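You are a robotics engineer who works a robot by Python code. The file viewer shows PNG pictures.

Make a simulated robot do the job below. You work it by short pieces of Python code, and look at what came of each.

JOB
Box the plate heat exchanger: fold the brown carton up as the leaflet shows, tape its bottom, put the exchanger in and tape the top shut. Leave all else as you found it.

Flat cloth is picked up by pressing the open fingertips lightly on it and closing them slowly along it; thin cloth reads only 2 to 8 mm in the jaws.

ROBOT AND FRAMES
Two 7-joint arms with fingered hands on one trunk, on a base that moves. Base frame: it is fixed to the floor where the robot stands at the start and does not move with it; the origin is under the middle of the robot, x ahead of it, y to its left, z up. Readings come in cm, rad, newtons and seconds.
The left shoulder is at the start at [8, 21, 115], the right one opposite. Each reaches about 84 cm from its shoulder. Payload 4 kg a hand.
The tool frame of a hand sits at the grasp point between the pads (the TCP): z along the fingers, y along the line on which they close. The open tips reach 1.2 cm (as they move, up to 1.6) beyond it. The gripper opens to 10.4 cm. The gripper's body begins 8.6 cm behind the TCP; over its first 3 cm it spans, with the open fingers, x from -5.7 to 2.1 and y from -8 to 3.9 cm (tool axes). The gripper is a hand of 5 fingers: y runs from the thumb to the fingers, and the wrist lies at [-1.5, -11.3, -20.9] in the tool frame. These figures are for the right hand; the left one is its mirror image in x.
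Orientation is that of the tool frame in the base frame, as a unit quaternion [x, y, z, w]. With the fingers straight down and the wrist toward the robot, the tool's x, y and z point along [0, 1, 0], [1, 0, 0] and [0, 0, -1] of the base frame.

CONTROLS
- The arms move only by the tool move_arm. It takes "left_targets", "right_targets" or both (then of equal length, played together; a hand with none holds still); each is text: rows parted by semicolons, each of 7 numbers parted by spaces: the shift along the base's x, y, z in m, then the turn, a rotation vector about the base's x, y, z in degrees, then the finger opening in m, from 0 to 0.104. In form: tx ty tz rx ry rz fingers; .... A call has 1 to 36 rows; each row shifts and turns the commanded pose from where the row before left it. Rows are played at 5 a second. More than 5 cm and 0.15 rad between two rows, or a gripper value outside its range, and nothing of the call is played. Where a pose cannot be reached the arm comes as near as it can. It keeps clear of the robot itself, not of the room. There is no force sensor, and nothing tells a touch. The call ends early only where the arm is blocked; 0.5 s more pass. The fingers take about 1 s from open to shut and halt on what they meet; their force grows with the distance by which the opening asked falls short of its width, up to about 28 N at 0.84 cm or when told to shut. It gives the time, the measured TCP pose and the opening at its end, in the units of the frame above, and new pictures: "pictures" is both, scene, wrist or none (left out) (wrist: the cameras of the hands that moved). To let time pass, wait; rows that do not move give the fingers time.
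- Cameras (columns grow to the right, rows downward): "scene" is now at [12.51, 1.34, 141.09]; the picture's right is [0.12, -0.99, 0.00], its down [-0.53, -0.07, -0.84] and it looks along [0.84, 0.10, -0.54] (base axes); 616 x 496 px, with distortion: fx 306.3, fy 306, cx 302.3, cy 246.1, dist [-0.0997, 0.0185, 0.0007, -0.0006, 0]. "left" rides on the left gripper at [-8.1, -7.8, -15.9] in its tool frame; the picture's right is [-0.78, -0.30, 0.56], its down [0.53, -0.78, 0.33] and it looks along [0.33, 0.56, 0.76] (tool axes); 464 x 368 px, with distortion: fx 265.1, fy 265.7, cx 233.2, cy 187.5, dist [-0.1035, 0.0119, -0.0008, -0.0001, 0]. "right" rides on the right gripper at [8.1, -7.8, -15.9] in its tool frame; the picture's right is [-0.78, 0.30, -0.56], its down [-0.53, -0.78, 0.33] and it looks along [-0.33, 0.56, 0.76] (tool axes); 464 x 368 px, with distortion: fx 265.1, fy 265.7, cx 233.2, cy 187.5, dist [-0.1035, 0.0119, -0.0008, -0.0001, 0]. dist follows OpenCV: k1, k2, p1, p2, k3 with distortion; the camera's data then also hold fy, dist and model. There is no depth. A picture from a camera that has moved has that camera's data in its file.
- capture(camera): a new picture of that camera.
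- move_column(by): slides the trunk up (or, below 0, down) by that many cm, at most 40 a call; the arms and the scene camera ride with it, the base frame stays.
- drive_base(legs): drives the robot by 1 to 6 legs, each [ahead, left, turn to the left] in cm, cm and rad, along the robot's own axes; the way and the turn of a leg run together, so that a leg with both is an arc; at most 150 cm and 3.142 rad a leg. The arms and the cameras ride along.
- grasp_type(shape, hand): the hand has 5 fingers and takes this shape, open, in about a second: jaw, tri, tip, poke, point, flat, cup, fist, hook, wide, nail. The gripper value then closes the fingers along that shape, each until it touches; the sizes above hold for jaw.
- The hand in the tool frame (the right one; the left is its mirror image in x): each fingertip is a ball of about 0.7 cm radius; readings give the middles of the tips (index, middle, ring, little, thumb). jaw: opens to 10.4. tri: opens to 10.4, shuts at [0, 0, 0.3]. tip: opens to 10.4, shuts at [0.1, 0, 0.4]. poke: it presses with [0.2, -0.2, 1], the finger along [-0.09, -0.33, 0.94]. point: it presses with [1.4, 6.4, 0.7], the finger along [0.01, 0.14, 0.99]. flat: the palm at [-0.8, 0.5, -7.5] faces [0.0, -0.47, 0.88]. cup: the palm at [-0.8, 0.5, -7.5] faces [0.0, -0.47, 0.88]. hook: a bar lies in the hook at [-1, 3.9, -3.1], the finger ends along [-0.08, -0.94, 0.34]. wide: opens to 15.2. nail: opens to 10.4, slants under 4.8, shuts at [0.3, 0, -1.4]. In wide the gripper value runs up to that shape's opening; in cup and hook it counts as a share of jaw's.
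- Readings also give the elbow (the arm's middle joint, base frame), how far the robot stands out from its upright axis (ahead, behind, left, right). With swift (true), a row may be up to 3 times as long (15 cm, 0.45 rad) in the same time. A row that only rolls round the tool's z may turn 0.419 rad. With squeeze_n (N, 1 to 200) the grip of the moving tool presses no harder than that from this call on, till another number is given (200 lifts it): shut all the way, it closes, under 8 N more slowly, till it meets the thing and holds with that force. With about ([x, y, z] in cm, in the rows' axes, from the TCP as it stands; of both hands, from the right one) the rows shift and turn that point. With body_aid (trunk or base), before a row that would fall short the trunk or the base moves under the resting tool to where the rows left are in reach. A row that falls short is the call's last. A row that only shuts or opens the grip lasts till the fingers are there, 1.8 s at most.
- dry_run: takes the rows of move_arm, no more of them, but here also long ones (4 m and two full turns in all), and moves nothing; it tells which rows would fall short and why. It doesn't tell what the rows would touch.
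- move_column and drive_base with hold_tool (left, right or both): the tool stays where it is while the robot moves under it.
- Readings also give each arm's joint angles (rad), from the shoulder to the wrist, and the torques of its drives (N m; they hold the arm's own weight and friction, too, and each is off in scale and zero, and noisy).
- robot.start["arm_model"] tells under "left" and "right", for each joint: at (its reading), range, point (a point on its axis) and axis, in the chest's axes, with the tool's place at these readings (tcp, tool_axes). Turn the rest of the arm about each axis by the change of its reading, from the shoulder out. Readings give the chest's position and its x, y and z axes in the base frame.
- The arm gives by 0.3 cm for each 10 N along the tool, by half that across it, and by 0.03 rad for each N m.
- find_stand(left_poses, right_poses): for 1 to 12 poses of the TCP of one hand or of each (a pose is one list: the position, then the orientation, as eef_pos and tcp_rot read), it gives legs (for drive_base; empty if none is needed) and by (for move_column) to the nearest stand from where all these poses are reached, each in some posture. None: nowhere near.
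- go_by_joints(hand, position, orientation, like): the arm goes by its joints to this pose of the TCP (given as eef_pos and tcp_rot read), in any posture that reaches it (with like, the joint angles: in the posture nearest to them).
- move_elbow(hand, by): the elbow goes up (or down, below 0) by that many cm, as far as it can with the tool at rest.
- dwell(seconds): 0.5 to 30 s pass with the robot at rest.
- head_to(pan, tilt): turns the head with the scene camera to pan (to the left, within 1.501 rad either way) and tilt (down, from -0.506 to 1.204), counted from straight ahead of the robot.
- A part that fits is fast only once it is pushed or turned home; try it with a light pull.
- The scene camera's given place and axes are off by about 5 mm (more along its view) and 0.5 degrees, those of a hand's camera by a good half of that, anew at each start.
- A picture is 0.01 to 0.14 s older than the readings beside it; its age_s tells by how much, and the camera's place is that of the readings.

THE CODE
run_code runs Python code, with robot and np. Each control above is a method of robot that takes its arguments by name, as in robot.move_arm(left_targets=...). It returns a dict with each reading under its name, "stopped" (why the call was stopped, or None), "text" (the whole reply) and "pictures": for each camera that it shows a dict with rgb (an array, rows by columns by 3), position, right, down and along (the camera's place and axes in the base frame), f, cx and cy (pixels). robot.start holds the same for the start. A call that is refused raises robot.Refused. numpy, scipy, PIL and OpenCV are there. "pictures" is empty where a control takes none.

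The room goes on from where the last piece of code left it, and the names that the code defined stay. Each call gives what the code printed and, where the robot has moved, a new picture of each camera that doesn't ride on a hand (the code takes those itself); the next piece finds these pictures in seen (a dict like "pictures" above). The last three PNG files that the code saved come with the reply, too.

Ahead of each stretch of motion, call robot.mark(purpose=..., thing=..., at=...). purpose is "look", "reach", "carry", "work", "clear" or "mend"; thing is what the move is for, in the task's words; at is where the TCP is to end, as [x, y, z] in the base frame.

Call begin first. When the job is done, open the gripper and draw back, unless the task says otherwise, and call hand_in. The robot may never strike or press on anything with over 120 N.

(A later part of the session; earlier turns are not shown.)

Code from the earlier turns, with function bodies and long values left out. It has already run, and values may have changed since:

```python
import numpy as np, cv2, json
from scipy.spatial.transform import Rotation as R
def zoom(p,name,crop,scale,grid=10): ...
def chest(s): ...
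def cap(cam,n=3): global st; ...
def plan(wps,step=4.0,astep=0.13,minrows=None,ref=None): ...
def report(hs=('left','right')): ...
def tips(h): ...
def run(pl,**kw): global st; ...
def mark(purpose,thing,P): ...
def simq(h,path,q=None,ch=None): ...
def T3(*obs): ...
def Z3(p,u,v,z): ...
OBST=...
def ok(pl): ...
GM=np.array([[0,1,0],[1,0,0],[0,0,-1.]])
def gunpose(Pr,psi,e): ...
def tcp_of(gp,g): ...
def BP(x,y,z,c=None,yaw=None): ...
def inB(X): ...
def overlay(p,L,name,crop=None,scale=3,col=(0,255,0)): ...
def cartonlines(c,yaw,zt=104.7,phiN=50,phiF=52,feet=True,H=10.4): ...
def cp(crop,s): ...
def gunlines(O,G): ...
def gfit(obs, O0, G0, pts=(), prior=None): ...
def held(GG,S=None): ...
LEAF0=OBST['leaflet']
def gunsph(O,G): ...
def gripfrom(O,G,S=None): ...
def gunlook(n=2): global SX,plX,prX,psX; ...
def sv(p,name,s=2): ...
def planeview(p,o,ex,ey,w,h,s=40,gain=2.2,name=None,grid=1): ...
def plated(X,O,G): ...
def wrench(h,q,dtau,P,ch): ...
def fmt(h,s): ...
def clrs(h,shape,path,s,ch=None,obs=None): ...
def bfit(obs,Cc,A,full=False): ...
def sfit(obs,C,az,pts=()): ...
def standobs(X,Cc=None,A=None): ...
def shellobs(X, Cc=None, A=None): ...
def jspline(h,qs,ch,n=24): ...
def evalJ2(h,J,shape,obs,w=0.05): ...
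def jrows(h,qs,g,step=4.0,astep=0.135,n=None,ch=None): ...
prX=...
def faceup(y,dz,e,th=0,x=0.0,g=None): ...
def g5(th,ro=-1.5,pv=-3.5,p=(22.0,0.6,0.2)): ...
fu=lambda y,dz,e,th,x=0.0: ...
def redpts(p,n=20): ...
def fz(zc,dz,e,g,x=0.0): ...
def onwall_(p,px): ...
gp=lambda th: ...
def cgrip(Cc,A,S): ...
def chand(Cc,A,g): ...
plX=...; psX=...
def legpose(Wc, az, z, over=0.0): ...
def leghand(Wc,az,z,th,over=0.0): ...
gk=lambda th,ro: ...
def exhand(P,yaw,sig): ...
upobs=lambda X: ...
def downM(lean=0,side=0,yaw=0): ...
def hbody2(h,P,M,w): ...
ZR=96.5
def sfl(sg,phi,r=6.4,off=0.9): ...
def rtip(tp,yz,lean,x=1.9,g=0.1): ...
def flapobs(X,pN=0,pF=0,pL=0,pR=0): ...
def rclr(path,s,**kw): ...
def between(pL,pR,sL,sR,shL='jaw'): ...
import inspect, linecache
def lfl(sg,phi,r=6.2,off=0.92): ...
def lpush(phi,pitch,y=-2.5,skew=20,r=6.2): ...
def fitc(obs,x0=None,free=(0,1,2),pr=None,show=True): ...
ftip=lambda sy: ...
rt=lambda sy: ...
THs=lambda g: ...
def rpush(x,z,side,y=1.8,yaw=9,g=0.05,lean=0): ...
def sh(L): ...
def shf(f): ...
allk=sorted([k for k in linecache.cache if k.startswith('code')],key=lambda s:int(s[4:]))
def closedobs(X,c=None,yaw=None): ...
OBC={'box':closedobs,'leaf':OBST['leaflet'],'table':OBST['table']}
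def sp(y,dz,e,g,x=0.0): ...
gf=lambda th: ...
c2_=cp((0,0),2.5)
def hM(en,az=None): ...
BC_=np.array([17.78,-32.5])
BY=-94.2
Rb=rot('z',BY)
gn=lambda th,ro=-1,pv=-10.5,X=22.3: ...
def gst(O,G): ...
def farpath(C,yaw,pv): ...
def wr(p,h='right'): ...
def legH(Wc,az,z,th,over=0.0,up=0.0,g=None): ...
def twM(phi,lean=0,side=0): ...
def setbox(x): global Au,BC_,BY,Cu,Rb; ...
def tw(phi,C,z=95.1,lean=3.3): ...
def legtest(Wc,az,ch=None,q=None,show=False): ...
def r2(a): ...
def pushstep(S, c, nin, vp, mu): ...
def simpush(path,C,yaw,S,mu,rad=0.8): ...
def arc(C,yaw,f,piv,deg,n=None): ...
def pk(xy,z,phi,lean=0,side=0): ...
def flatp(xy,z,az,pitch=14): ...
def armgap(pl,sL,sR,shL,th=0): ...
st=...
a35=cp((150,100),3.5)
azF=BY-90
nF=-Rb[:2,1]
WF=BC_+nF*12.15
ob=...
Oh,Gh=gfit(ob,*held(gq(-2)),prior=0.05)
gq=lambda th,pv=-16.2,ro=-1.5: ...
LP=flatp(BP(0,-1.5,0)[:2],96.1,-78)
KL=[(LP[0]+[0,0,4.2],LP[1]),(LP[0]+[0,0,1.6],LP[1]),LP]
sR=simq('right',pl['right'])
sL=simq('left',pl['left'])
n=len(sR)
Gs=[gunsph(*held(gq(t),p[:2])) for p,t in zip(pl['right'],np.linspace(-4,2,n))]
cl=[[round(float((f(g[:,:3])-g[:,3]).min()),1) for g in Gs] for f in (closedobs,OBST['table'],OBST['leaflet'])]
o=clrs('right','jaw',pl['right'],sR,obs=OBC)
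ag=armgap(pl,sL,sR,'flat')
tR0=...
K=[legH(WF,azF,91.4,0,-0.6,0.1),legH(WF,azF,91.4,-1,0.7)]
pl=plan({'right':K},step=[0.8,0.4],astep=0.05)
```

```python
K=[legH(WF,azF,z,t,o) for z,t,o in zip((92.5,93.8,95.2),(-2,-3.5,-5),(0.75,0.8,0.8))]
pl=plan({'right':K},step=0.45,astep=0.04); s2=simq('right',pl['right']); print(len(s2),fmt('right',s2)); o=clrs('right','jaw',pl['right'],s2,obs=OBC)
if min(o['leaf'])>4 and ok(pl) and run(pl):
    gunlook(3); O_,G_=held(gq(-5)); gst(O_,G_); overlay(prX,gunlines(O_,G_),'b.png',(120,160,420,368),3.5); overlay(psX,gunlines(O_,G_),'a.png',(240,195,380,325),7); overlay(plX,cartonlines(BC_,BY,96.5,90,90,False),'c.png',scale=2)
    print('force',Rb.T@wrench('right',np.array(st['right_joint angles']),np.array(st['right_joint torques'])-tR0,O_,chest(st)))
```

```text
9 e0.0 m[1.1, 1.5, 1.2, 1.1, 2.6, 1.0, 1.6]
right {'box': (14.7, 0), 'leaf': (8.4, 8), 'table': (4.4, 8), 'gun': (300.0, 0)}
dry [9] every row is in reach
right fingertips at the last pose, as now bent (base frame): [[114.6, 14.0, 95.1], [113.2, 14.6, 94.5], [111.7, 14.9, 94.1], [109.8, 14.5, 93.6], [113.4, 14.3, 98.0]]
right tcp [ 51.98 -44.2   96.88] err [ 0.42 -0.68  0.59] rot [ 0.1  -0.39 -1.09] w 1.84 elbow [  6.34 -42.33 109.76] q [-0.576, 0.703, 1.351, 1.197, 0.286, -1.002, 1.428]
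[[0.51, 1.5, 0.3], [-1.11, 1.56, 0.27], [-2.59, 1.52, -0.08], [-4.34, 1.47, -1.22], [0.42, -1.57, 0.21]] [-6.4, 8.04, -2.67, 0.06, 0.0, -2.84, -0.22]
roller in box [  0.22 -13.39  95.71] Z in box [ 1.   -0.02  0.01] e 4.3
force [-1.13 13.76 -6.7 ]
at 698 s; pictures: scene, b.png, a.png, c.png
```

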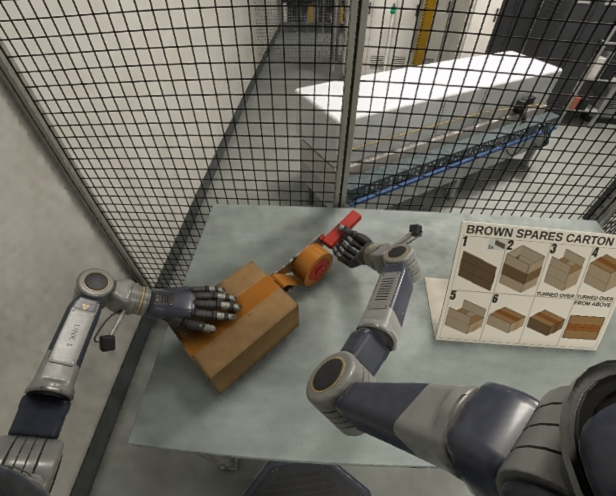

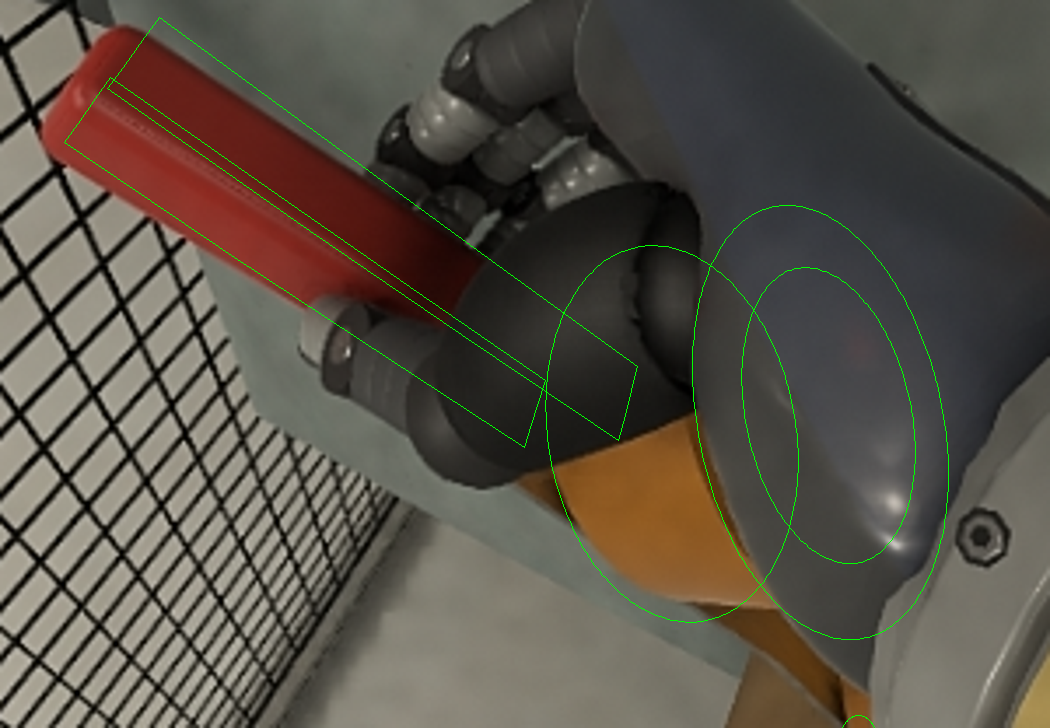

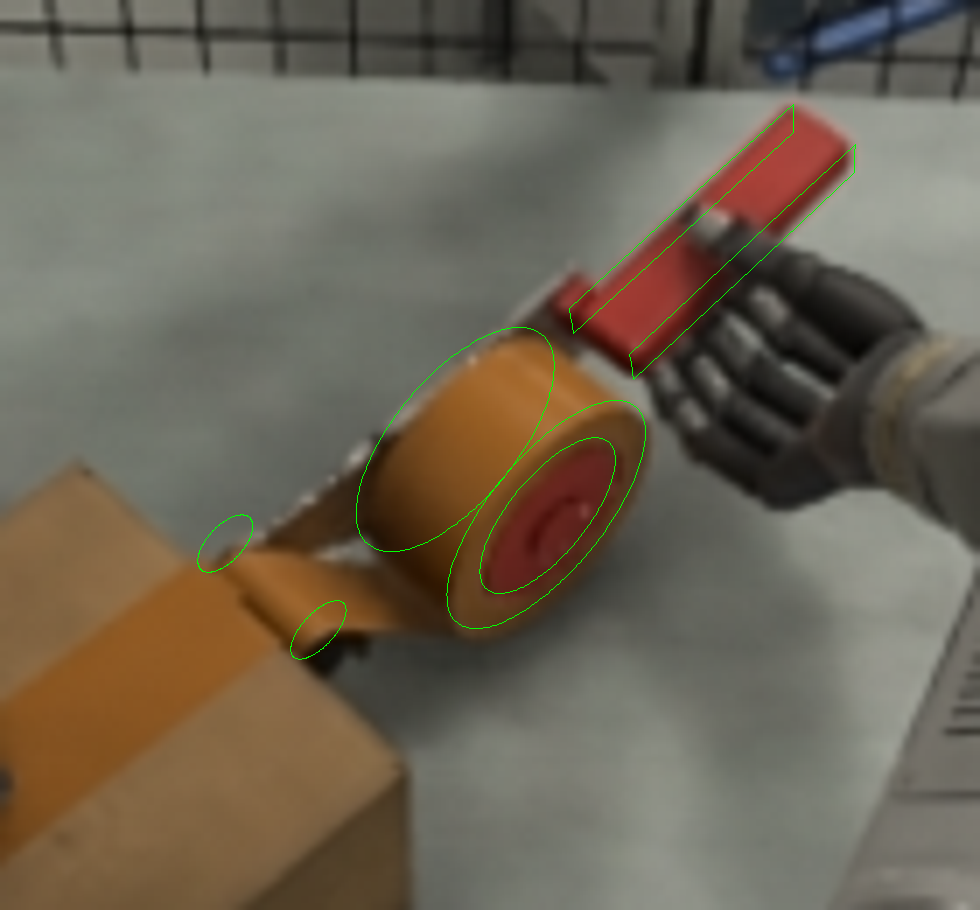

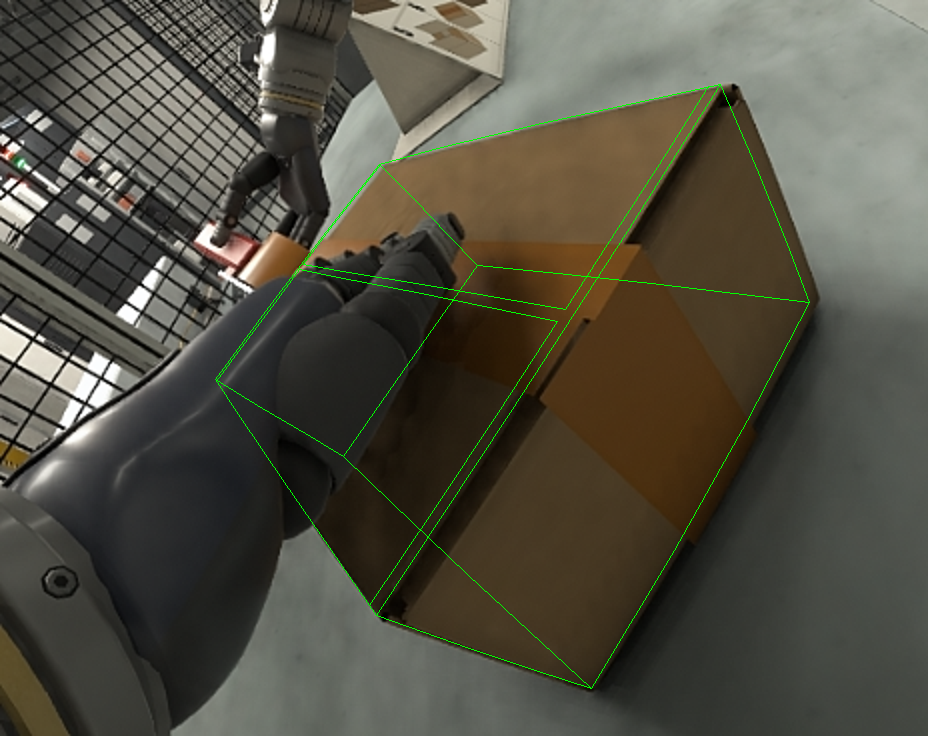

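```python
pl=plan({'right':[legH(WF,azF,95.85,-5.5,0.8)]},step=0.3,astep=0.04)
if ok(pl) and run(pl):
    gunlook(3); O_,G_=held(gq(-5)); overlay(psX,gunlines(O_,G_),'a.png',(240,195,380,325),7)
    print('force',Rb.T@wrench('right',np.array(st['right_joint angles']),np.array(st['right_joint torques'])-tR0,O_,chest(st)))
print(GM.round(2))
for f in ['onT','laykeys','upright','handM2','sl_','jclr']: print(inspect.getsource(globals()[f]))
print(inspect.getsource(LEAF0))
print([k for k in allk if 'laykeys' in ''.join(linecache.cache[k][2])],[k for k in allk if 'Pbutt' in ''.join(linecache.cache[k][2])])
```

```text
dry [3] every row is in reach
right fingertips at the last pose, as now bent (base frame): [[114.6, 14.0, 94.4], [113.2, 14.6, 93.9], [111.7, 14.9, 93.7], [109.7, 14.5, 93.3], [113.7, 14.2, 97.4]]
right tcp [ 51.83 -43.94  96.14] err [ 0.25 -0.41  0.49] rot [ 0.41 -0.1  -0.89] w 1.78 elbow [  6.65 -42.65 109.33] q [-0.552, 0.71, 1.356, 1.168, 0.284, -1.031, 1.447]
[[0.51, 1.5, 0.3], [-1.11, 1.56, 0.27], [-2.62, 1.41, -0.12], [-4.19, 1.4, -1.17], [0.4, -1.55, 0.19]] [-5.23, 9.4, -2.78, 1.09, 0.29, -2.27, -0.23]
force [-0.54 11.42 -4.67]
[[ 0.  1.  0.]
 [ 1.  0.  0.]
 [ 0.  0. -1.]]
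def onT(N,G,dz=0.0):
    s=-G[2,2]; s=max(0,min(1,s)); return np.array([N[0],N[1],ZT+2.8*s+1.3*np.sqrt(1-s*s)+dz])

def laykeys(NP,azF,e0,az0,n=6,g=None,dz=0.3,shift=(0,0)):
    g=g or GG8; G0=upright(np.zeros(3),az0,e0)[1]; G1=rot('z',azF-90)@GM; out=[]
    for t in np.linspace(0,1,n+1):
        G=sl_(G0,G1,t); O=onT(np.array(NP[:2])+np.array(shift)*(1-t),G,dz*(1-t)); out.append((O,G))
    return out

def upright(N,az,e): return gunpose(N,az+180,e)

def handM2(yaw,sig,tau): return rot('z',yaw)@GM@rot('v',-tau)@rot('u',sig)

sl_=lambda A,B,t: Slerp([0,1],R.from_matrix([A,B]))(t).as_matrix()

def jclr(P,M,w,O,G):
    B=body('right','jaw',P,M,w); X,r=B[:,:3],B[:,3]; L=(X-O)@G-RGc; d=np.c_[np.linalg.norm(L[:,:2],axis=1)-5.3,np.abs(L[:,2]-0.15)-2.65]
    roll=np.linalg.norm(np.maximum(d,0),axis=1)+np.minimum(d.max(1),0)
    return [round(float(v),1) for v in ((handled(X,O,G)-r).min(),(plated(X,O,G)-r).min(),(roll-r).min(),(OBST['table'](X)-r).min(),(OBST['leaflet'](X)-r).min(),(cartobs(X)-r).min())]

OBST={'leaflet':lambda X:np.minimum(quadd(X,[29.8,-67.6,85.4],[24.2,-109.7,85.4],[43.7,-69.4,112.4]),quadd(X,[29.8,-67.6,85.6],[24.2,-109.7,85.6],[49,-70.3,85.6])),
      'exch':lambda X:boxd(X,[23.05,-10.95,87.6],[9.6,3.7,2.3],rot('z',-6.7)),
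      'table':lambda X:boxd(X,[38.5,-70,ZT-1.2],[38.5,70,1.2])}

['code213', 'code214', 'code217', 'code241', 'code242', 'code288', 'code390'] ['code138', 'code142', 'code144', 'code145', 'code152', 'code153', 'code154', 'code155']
at 699 s; pictures: scene, a.png
```

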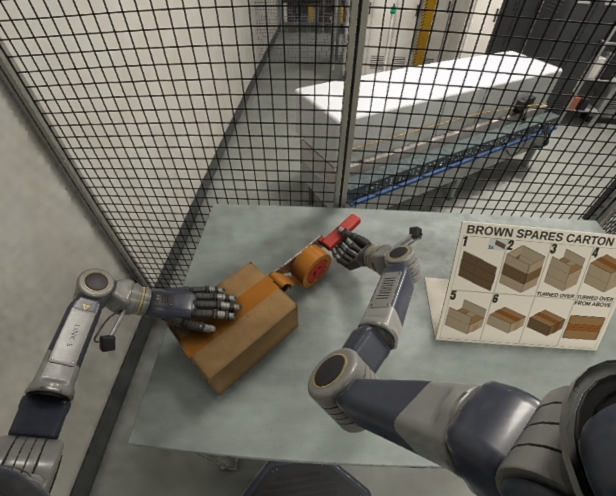

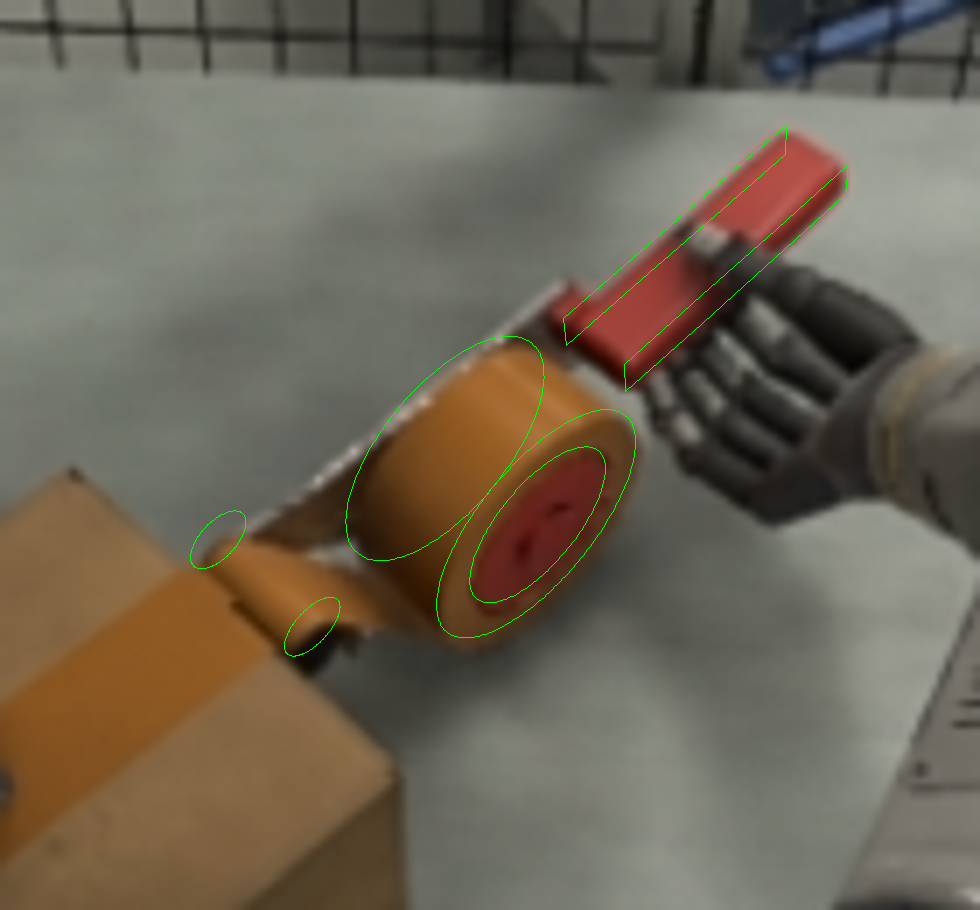

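```python
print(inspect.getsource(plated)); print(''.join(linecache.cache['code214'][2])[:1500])
ps_=cap('scene',4)
LL=[[[26.4,-67.7,86],[41.4,-68.6,112.2]],[[29.8,-67.6,85.4],[43.7,-69.4,112.4]],[[26.4,-67.7,86],[46,-70,86]],[[29.8,-67.6,85.4],[24.2,-109.7,85.4]]]
overlay(ps_,LL,'a.png',(400,200,616,370),5); overlay(plX,LL,'c.png',(130,0,300,110),6)
print(T3((ps_,436.5,339.5),(plX,251.5,38)), Z3(ps_,436.5,339.5,86), Z3(ps_,425.5,278,86.1),Z3(plX,198,78,86.1),Z3(ps_,596,350,86))
```

```text
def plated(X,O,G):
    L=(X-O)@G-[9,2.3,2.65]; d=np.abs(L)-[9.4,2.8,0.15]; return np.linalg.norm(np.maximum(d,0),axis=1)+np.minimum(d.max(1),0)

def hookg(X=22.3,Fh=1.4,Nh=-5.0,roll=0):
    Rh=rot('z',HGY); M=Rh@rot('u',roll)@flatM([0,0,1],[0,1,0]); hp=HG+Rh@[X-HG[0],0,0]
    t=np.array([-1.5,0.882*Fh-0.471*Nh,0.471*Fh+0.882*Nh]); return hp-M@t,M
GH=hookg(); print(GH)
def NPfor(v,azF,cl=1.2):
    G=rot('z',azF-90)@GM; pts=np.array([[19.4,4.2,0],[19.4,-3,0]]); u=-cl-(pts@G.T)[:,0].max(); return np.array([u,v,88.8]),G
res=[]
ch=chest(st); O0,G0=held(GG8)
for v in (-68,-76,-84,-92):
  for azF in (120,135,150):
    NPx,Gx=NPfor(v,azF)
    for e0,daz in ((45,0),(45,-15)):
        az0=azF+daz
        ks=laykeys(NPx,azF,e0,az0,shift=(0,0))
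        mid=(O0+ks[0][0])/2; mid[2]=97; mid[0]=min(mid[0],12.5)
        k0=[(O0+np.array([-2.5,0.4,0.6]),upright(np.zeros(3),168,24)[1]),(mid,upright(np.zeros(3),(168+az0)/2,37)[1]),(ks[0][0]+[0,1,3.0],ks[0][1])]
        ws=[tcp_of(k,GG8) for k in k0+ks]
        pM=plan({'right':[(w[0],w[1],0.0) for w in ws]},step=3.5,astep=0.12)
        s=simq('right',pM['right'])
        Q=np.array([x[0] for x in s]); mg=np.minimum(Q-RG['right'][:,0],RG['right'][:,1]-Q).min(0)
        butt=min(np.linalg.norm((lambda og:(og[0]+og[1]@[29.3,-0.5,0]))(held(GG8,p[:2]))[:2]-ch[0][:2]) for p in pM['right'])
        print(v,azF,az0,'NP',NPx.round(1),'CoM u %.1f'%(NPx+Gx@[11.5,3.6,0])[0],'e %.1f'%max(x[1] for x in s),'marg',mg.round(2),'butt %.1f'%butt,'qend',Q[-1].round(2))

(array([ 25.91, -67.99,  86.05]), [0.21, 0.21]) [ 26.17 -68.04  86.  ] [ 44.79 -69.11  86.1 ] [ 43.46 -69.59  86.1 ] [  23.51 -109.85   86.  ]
at 699 s; pictures: a.png, c.png
```

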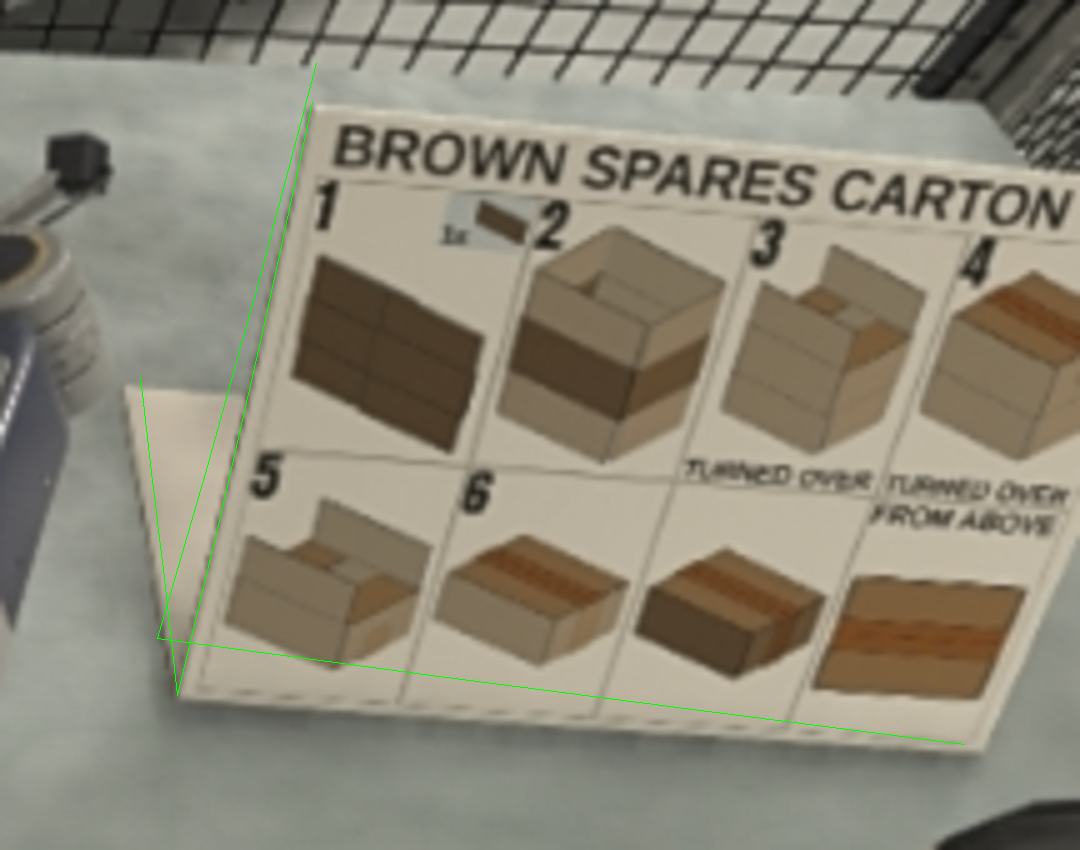

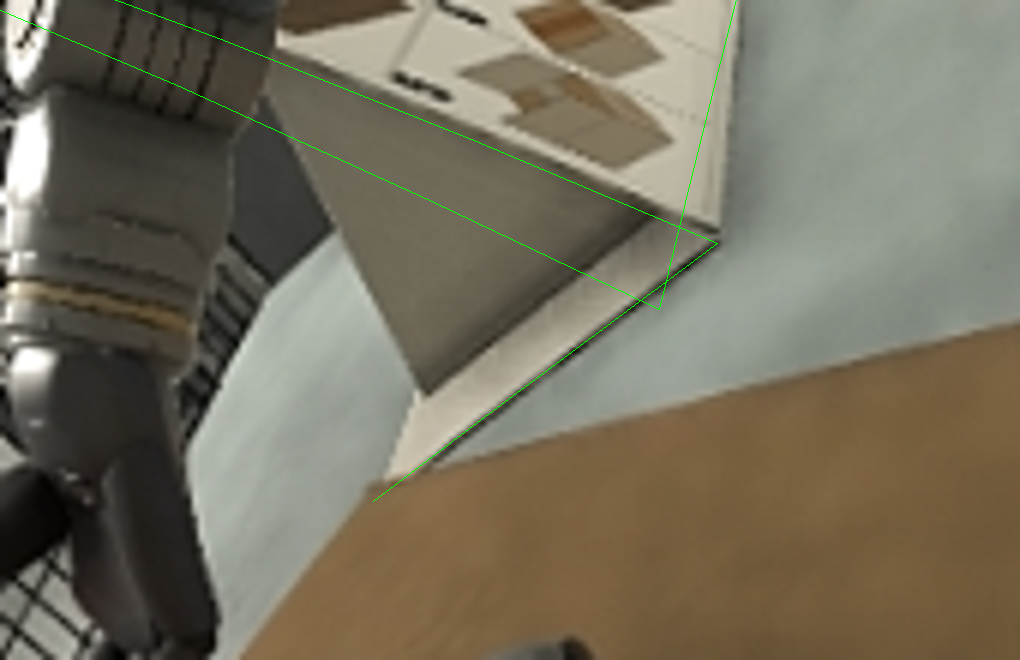

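```python
import inspect, linecache
report()
ps=cap('scene',2); pr=cap('right',2); pl_=cap('left',2)
sv(ps,'a.png');sv(pr,'b.png');sv(pl_,'c.png')
print(WF,azF,nF,BC_,BY,LP)
```

```text
left tcp [ 24.28 -11.2   92.09] err [-0.19  0.12  0.4 ] rot [-1.6  -1.   -0.55] w 9.6 elbow [ -7.72   2.34 109.06] q [0.991, 0.686, -1.155, 1.194, -1.597, 1.489, 1.559]
right tcp [ 51.83 -43.94  96.14] err [ 0.25 -0.41  0.49] rot [ 0.41 -0.1  -0.89] w 1.78 elbow [  6.65 -42.65 109.33] q [-0.552, 0.71, 1.356, 1.168, 0.284, -1.031, 1.447]
[ 35.27 -27.91] -43.12286795379053 [ 0.73 -0.68] [ 26.4 -19.6] 46.87713204620947 (array([ 24.47, -11.31,  91.69]), array([[ 0.98,  0.2 ,  0.05],
       [ 0.21, -0.95, -0.24],
       [ 0.  ,  0.24, -0.97]]))
at 699 s; pictures: a.png, b.png, c.png
```

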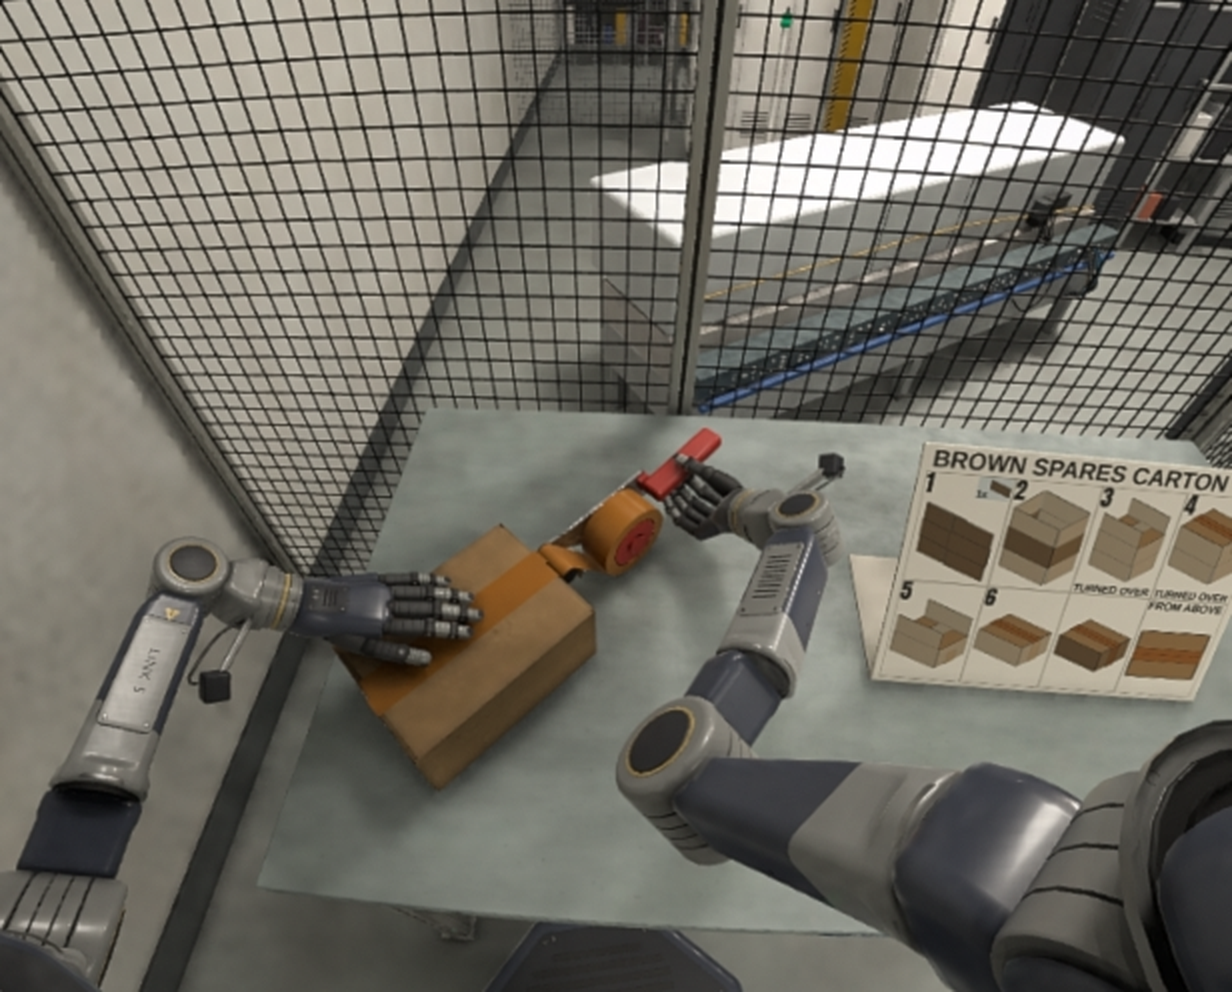

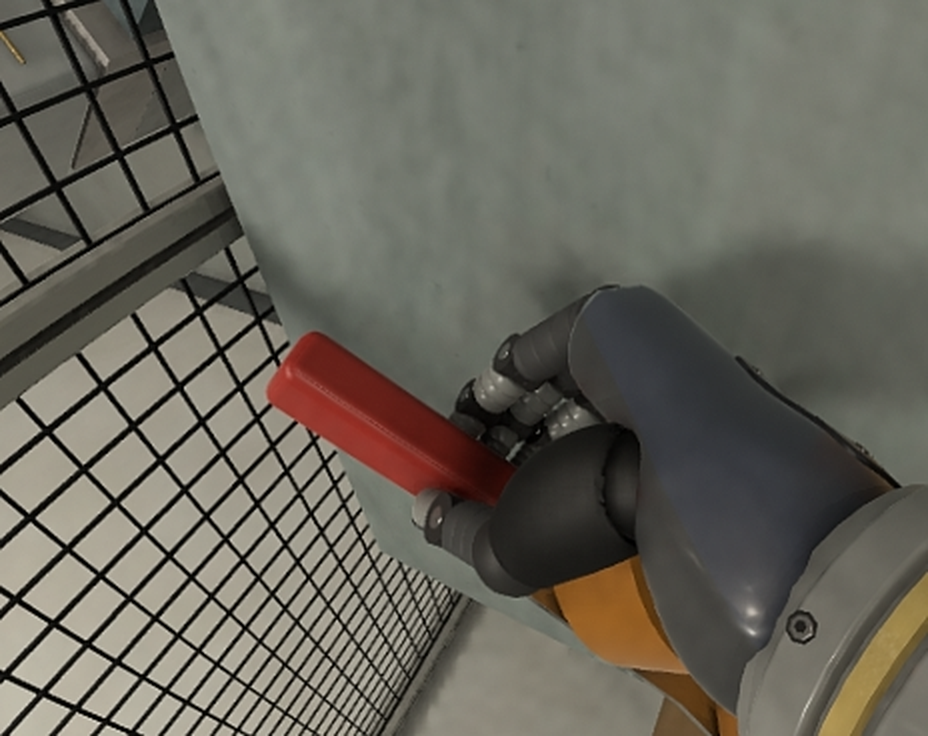

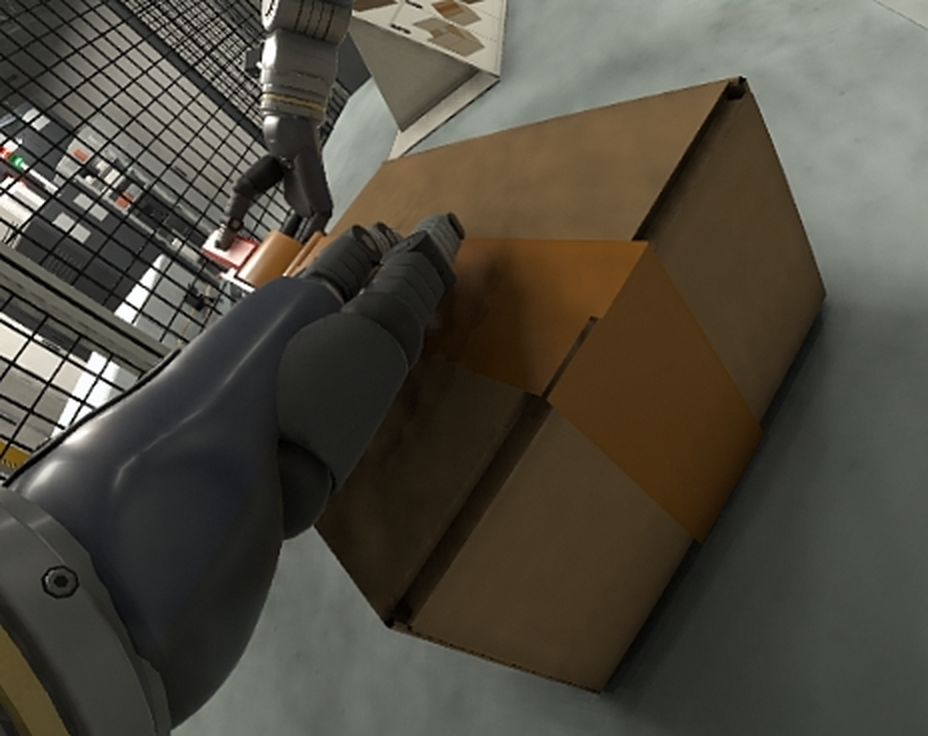

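```python
ks=sorted([k for k in linecache.cache if k.startswith('code')],key=lambda k:int(k[4:]))
def Gt(az,e,tilt): 
    a=np.array([np.cos(np.radians(az)),np.sin(np.radians(az)),0]); return R.from_rotvec(-np.radians(tilt)*a).as_matrix()@gunpose([0,0,0],az,e)[1]
def byT(P,G,g):  # tcp pose with gun orientation G
    return np.array(P,float),G@g[1],0.0
def gclr(path,g):
    Gs=[gunsph(*held(g,p[:2])) for p in path]
    return {k:np.round([float((f(x[:,:3])-x[:,3]).min()) for x in Gs],1).tolist() for k,f in (('box',closedobs),('table',OBST['table']),('leaf',OBST['leaflet']))}
K1=[legH(WF,azF,95.0,-5,-0.5),legH(WF,azF,92.6,0,-1.3,1.2),tcp_of(gunpose(np.r_[WF+nF*4.0,95.5],azF+2,146),gq(2))+(0.0,)]
for k in K1: print(k[0].round(1))
K2=[byT((54,-41,105.5),Gt(-22,148,0),gq(2)),byT((54,-39,104),Gt(0,148,0),gq(2))]
for k in K2: print(held(gq(2),k[:2])[0].round(1),(k[0]+k[1]@[-1.5,-11.3,-20.9]).round(1),(k[0]+k[1]@[8.1,-7.8,-15.9]).round(1))
pl=plan({'right':K1+K2},step=[0.8,1.5,2,3,3],astep=0.08); sR=simq('right',pl['right']); print(len(sR),fmt('right',sR),sR[-1][0].round(2),sR[-1][2].round(0))
print(gclr(pl['right'],gq(1))); o=clrs('right','jaw',pl['right'],sR,obs=OBC); print(np.round(o['leaf'],1))
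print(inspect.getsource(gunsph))
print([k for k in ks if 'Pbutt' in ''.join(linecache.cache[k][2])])
```

```text
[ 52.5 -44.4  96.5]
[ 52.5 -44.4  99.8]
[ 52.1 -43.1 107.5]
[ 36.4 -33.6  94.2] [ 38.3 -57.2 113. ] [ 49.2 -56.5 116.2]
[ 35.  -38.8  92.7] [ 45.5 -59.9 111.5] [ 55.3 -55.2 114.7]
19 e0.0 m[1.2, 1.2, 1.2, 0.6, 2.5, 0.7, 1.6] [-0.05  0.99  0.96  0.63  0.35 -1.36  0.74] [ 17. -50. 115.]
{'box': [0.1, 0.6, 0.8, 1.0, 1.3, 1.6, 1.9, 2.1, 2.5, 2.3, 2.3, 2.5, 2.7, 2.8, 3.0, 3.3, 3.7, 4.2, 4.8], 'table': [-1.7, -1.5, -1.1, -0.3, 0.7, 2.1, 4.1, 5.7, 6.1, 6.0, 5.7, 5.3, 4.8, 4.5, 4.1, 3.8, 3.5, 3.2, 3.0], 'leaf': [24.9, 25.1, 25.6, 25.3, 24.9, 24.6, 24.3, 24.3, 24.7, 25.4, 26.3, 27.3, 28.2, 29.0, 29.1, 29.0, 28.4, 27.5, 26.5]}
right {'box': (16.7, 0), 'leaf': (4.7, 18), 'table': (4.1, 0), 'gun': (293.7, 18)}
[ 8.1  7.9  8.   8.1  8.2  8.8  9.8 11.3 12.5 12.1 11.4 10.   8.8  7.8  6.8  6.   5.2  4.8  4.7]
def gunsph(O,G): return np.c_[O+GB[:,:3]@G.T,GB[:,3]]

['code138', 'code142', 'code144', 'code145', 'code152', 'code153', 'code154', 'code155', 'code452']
at 699 s; pictures: none, as the robot has not moved
```

```python
K2=[byT((54,-40.5,106.5),Gt(-22,147,0),gq(2)),byT((54.5,-38.5,104.5),Gt(-2,148,0),gq(2))]
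KL=[LP,(LP[0]+[0,0,0.6],LP[1]),(LP[0]+[-0.5,0.3,5],LP[1]),(LP[0]+[-3.5,1,12.5],LP[1]),(LP[0]+[-8,2,18],LP[1])]
pl=plan({'right':K1+K2,'left':KL},step=[0.8,1.5,2,3,3],astep=0.08); sR=simq('right',pl['right']); sL=simq('left',pl['left']); print(len(sR),fmt('right',sR),fmt('left',sL),sL[-1][0].round(2),sL[-1][2].round(0))
o=clrs('right','jaw',pl['right'],sR,obs=OBC); g_=gclr(pl['right'],gq(2)); print(g_['box'],g_['table']); print(armgap(pl,sL,sR,'flat').min())
print((pl['left'][-1][0]+pl['left'][-1][1]@[1.5,-11.3,-20.9]).round(1))
if min(o['leaf'])>4.5 and ok(pl):
    mark('carry','tape gun',K2[-1][0])
    run(pl)
    gunlook(3); O_,G_=held(gq(2))
    wl=[[BP(x,-12.15,0)*[1,1,0]+[0,0,z] for x,z in ((-8.7,86),(8.7,86),(8.7,96.5),(-8.7,96.5),(-8.7,86))]]
    overlay(prX,gunlines(O_,G_)+wl,'b.png',scale=2.5); overlay(psX,gunlines(O_,G_),'a.png',(130,100,500,420),3); overlay(plX,gunlines(O_,G_),'c.png',scale=2)
```

```text
19 e0.0 m[1.2, 1.2, 1.2, 0.6, 2.5, 0.7, 1.6] e0.0 m[0.6, 1.3, 1.4, 0.9, 1.2, 0.2, 1.0] [ 1.22  0.84 -1.04  1.71 -1.41  1.78  2.03] [-11.   6. 112.]
right {'box': (16.7, 0), 'leaf': (5.4, 18), 'table': (4.1, 0), 'gun': (292.9, 18)}
[0.1, 0.7, 0.9, 1.2, 1.4, 1.8, 2.0, 2.3, 2.7, 2.5, 2.4, 2.6, 2.7, 2.9, 3.0, 3.3, 3.7, 4.1, 4.6] [-1.9, -1.7, -1.2, -0.5, 0.5, 2.0, 3.9, 5.6, 6.0, 6.0, 5.8, 5.7, 5.4, 5.2, 4.9, 4.6, 4.2, 3.8, 3.3]
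9.9
[ 14.6   6.7 127.2]
dry [19, 19] every row is in reach
left fingertips at the last pose, as now bent (base frame): [[72.3, 25.3, 114.5], [74.8, 25.5, 114.3], [76.2, 27.6, 114.4], [76.7, 30.9, 115.1], [67.6, 27.5, 115.7]]
right fingertips at the last pose, as now bent (base frame): [[115.7, 20.5, 103.7], [114.6, 20.1, 102.6], [113.5, 19.4, 101.9], [112.6, 18.0, 100.9], [114.0, 19.8, 106.0]]
right tcp [ 54.45 -38.34 104.54] err [-0.05  0.16  0.04] rot [ 0.09 -0.35 -0.07] w 1.91 elbow [ 16.44 -49.26 114.98] q [-0.091, 0.97, 0.965, 0.695, 0.363, -1.344, 0.773]
left tcp [ 16.44  -9.24 109.69] err [-0.03  0.08 -0.  ] rot [ 0.07 -0.16 -0.2 ] w 9.6 elbow [-11.81   6.54 112.11] q [1.243, 0.85, -1.065, 1.733, -1.401, 1.765, 2.032]
[[0.63, 1.48, 0.28], [-1.18, 1.72, 0.29], [-2.72, 1.64, -0.04], [-4.31, 1.72, -1.23], [0.04, -1.5, 0.21]] [-0.52, 17.54, -0.42, 5.47, 1.83, -0.16, 0.31]
at 704 s; pictures: scene, b.png, a.png, c.png
```

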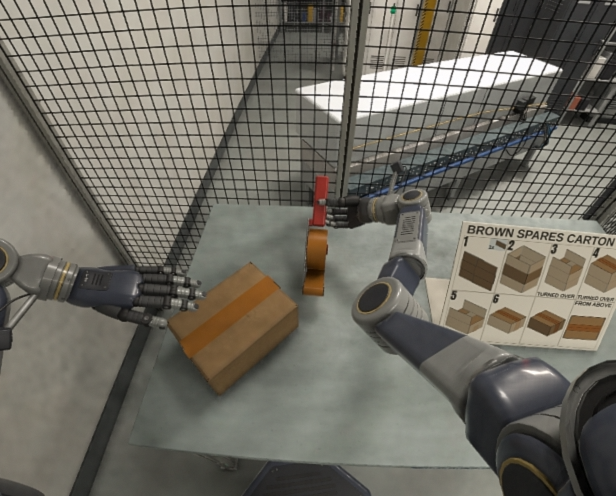

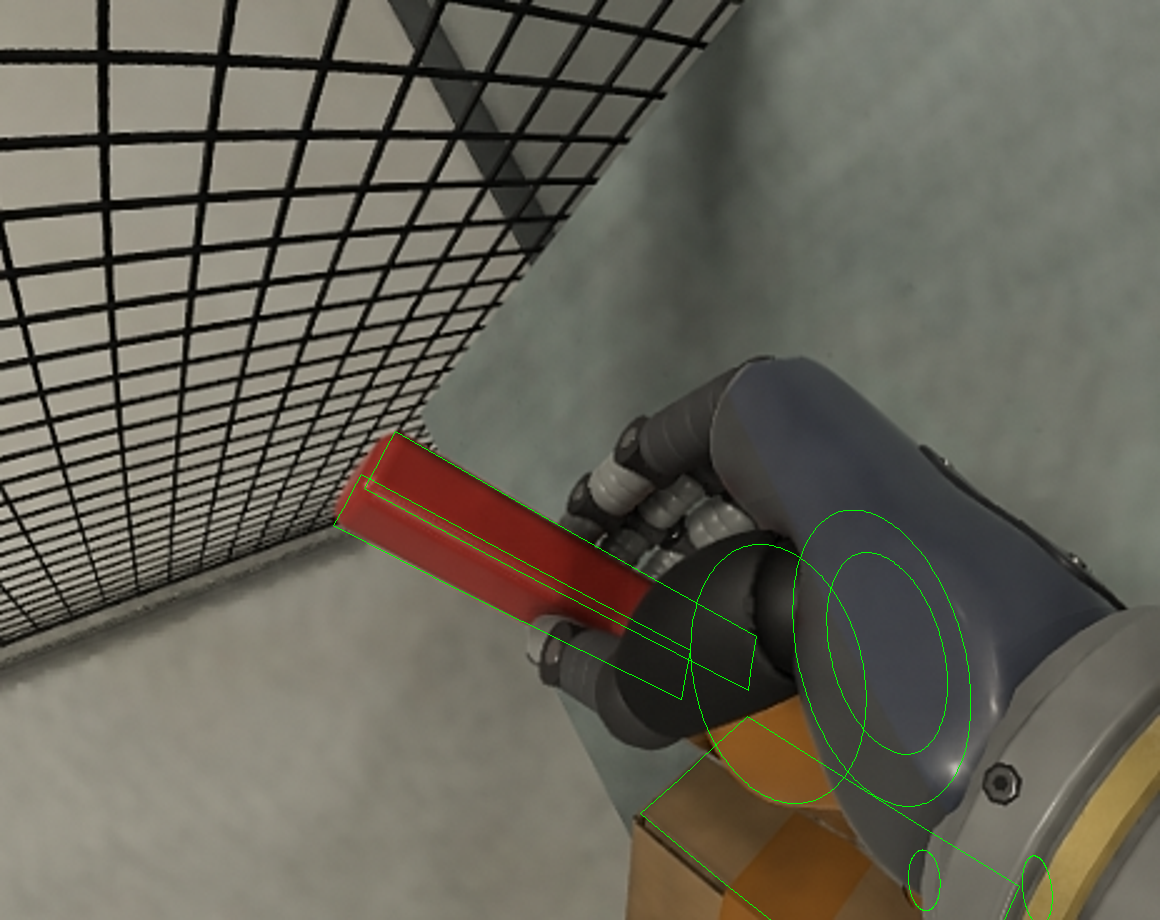

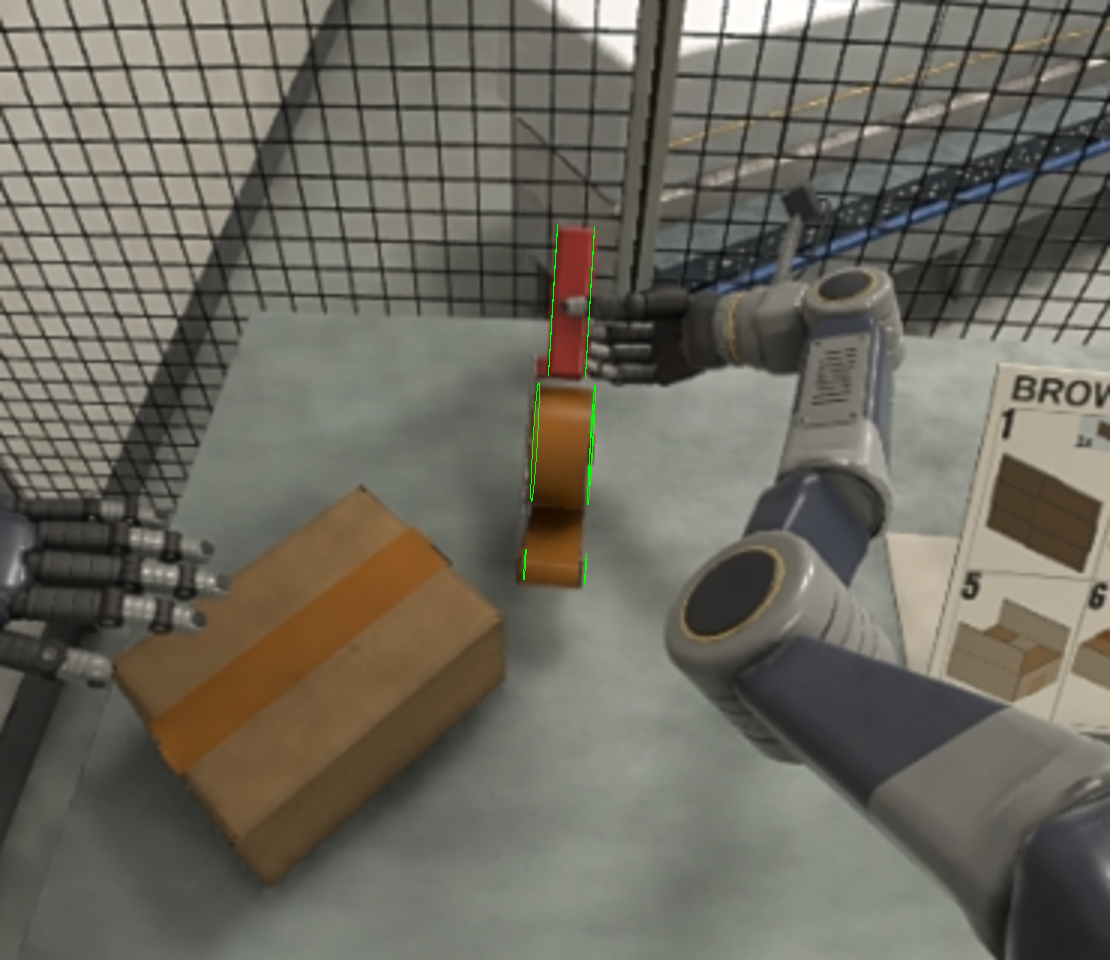

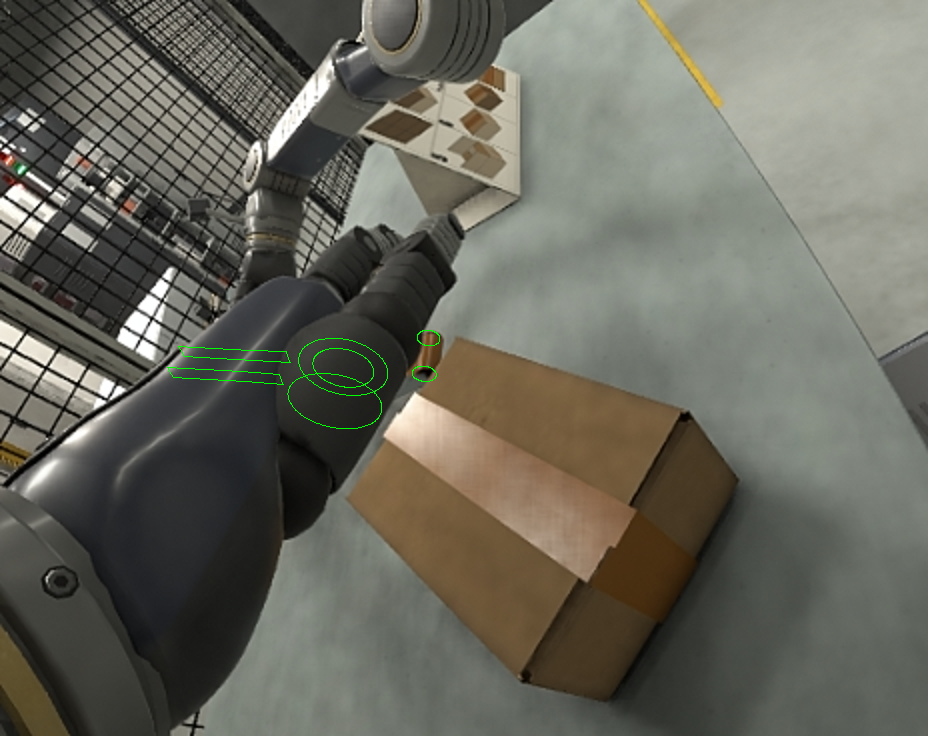

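```python
pr=cap('right',8)
zoom(pr,'b.png',(240,270,380,368),8,20)
o_=BP(8.7,-12.15,0)*[1,1,0]+[0,0,97.5]; ex=BP(-1,0,0)-BP(0,0,0)
raw=planeview(pr,o_,ex,[0,0,-1],17.4,12,s=50,gain=1.8,name='a.png')
ps=cap('scene',6); zoom(ps,'c.png',(230,250,320,340),10,10)
```

```text
at 704 s; pictures: b.png, a.png, c.png
```

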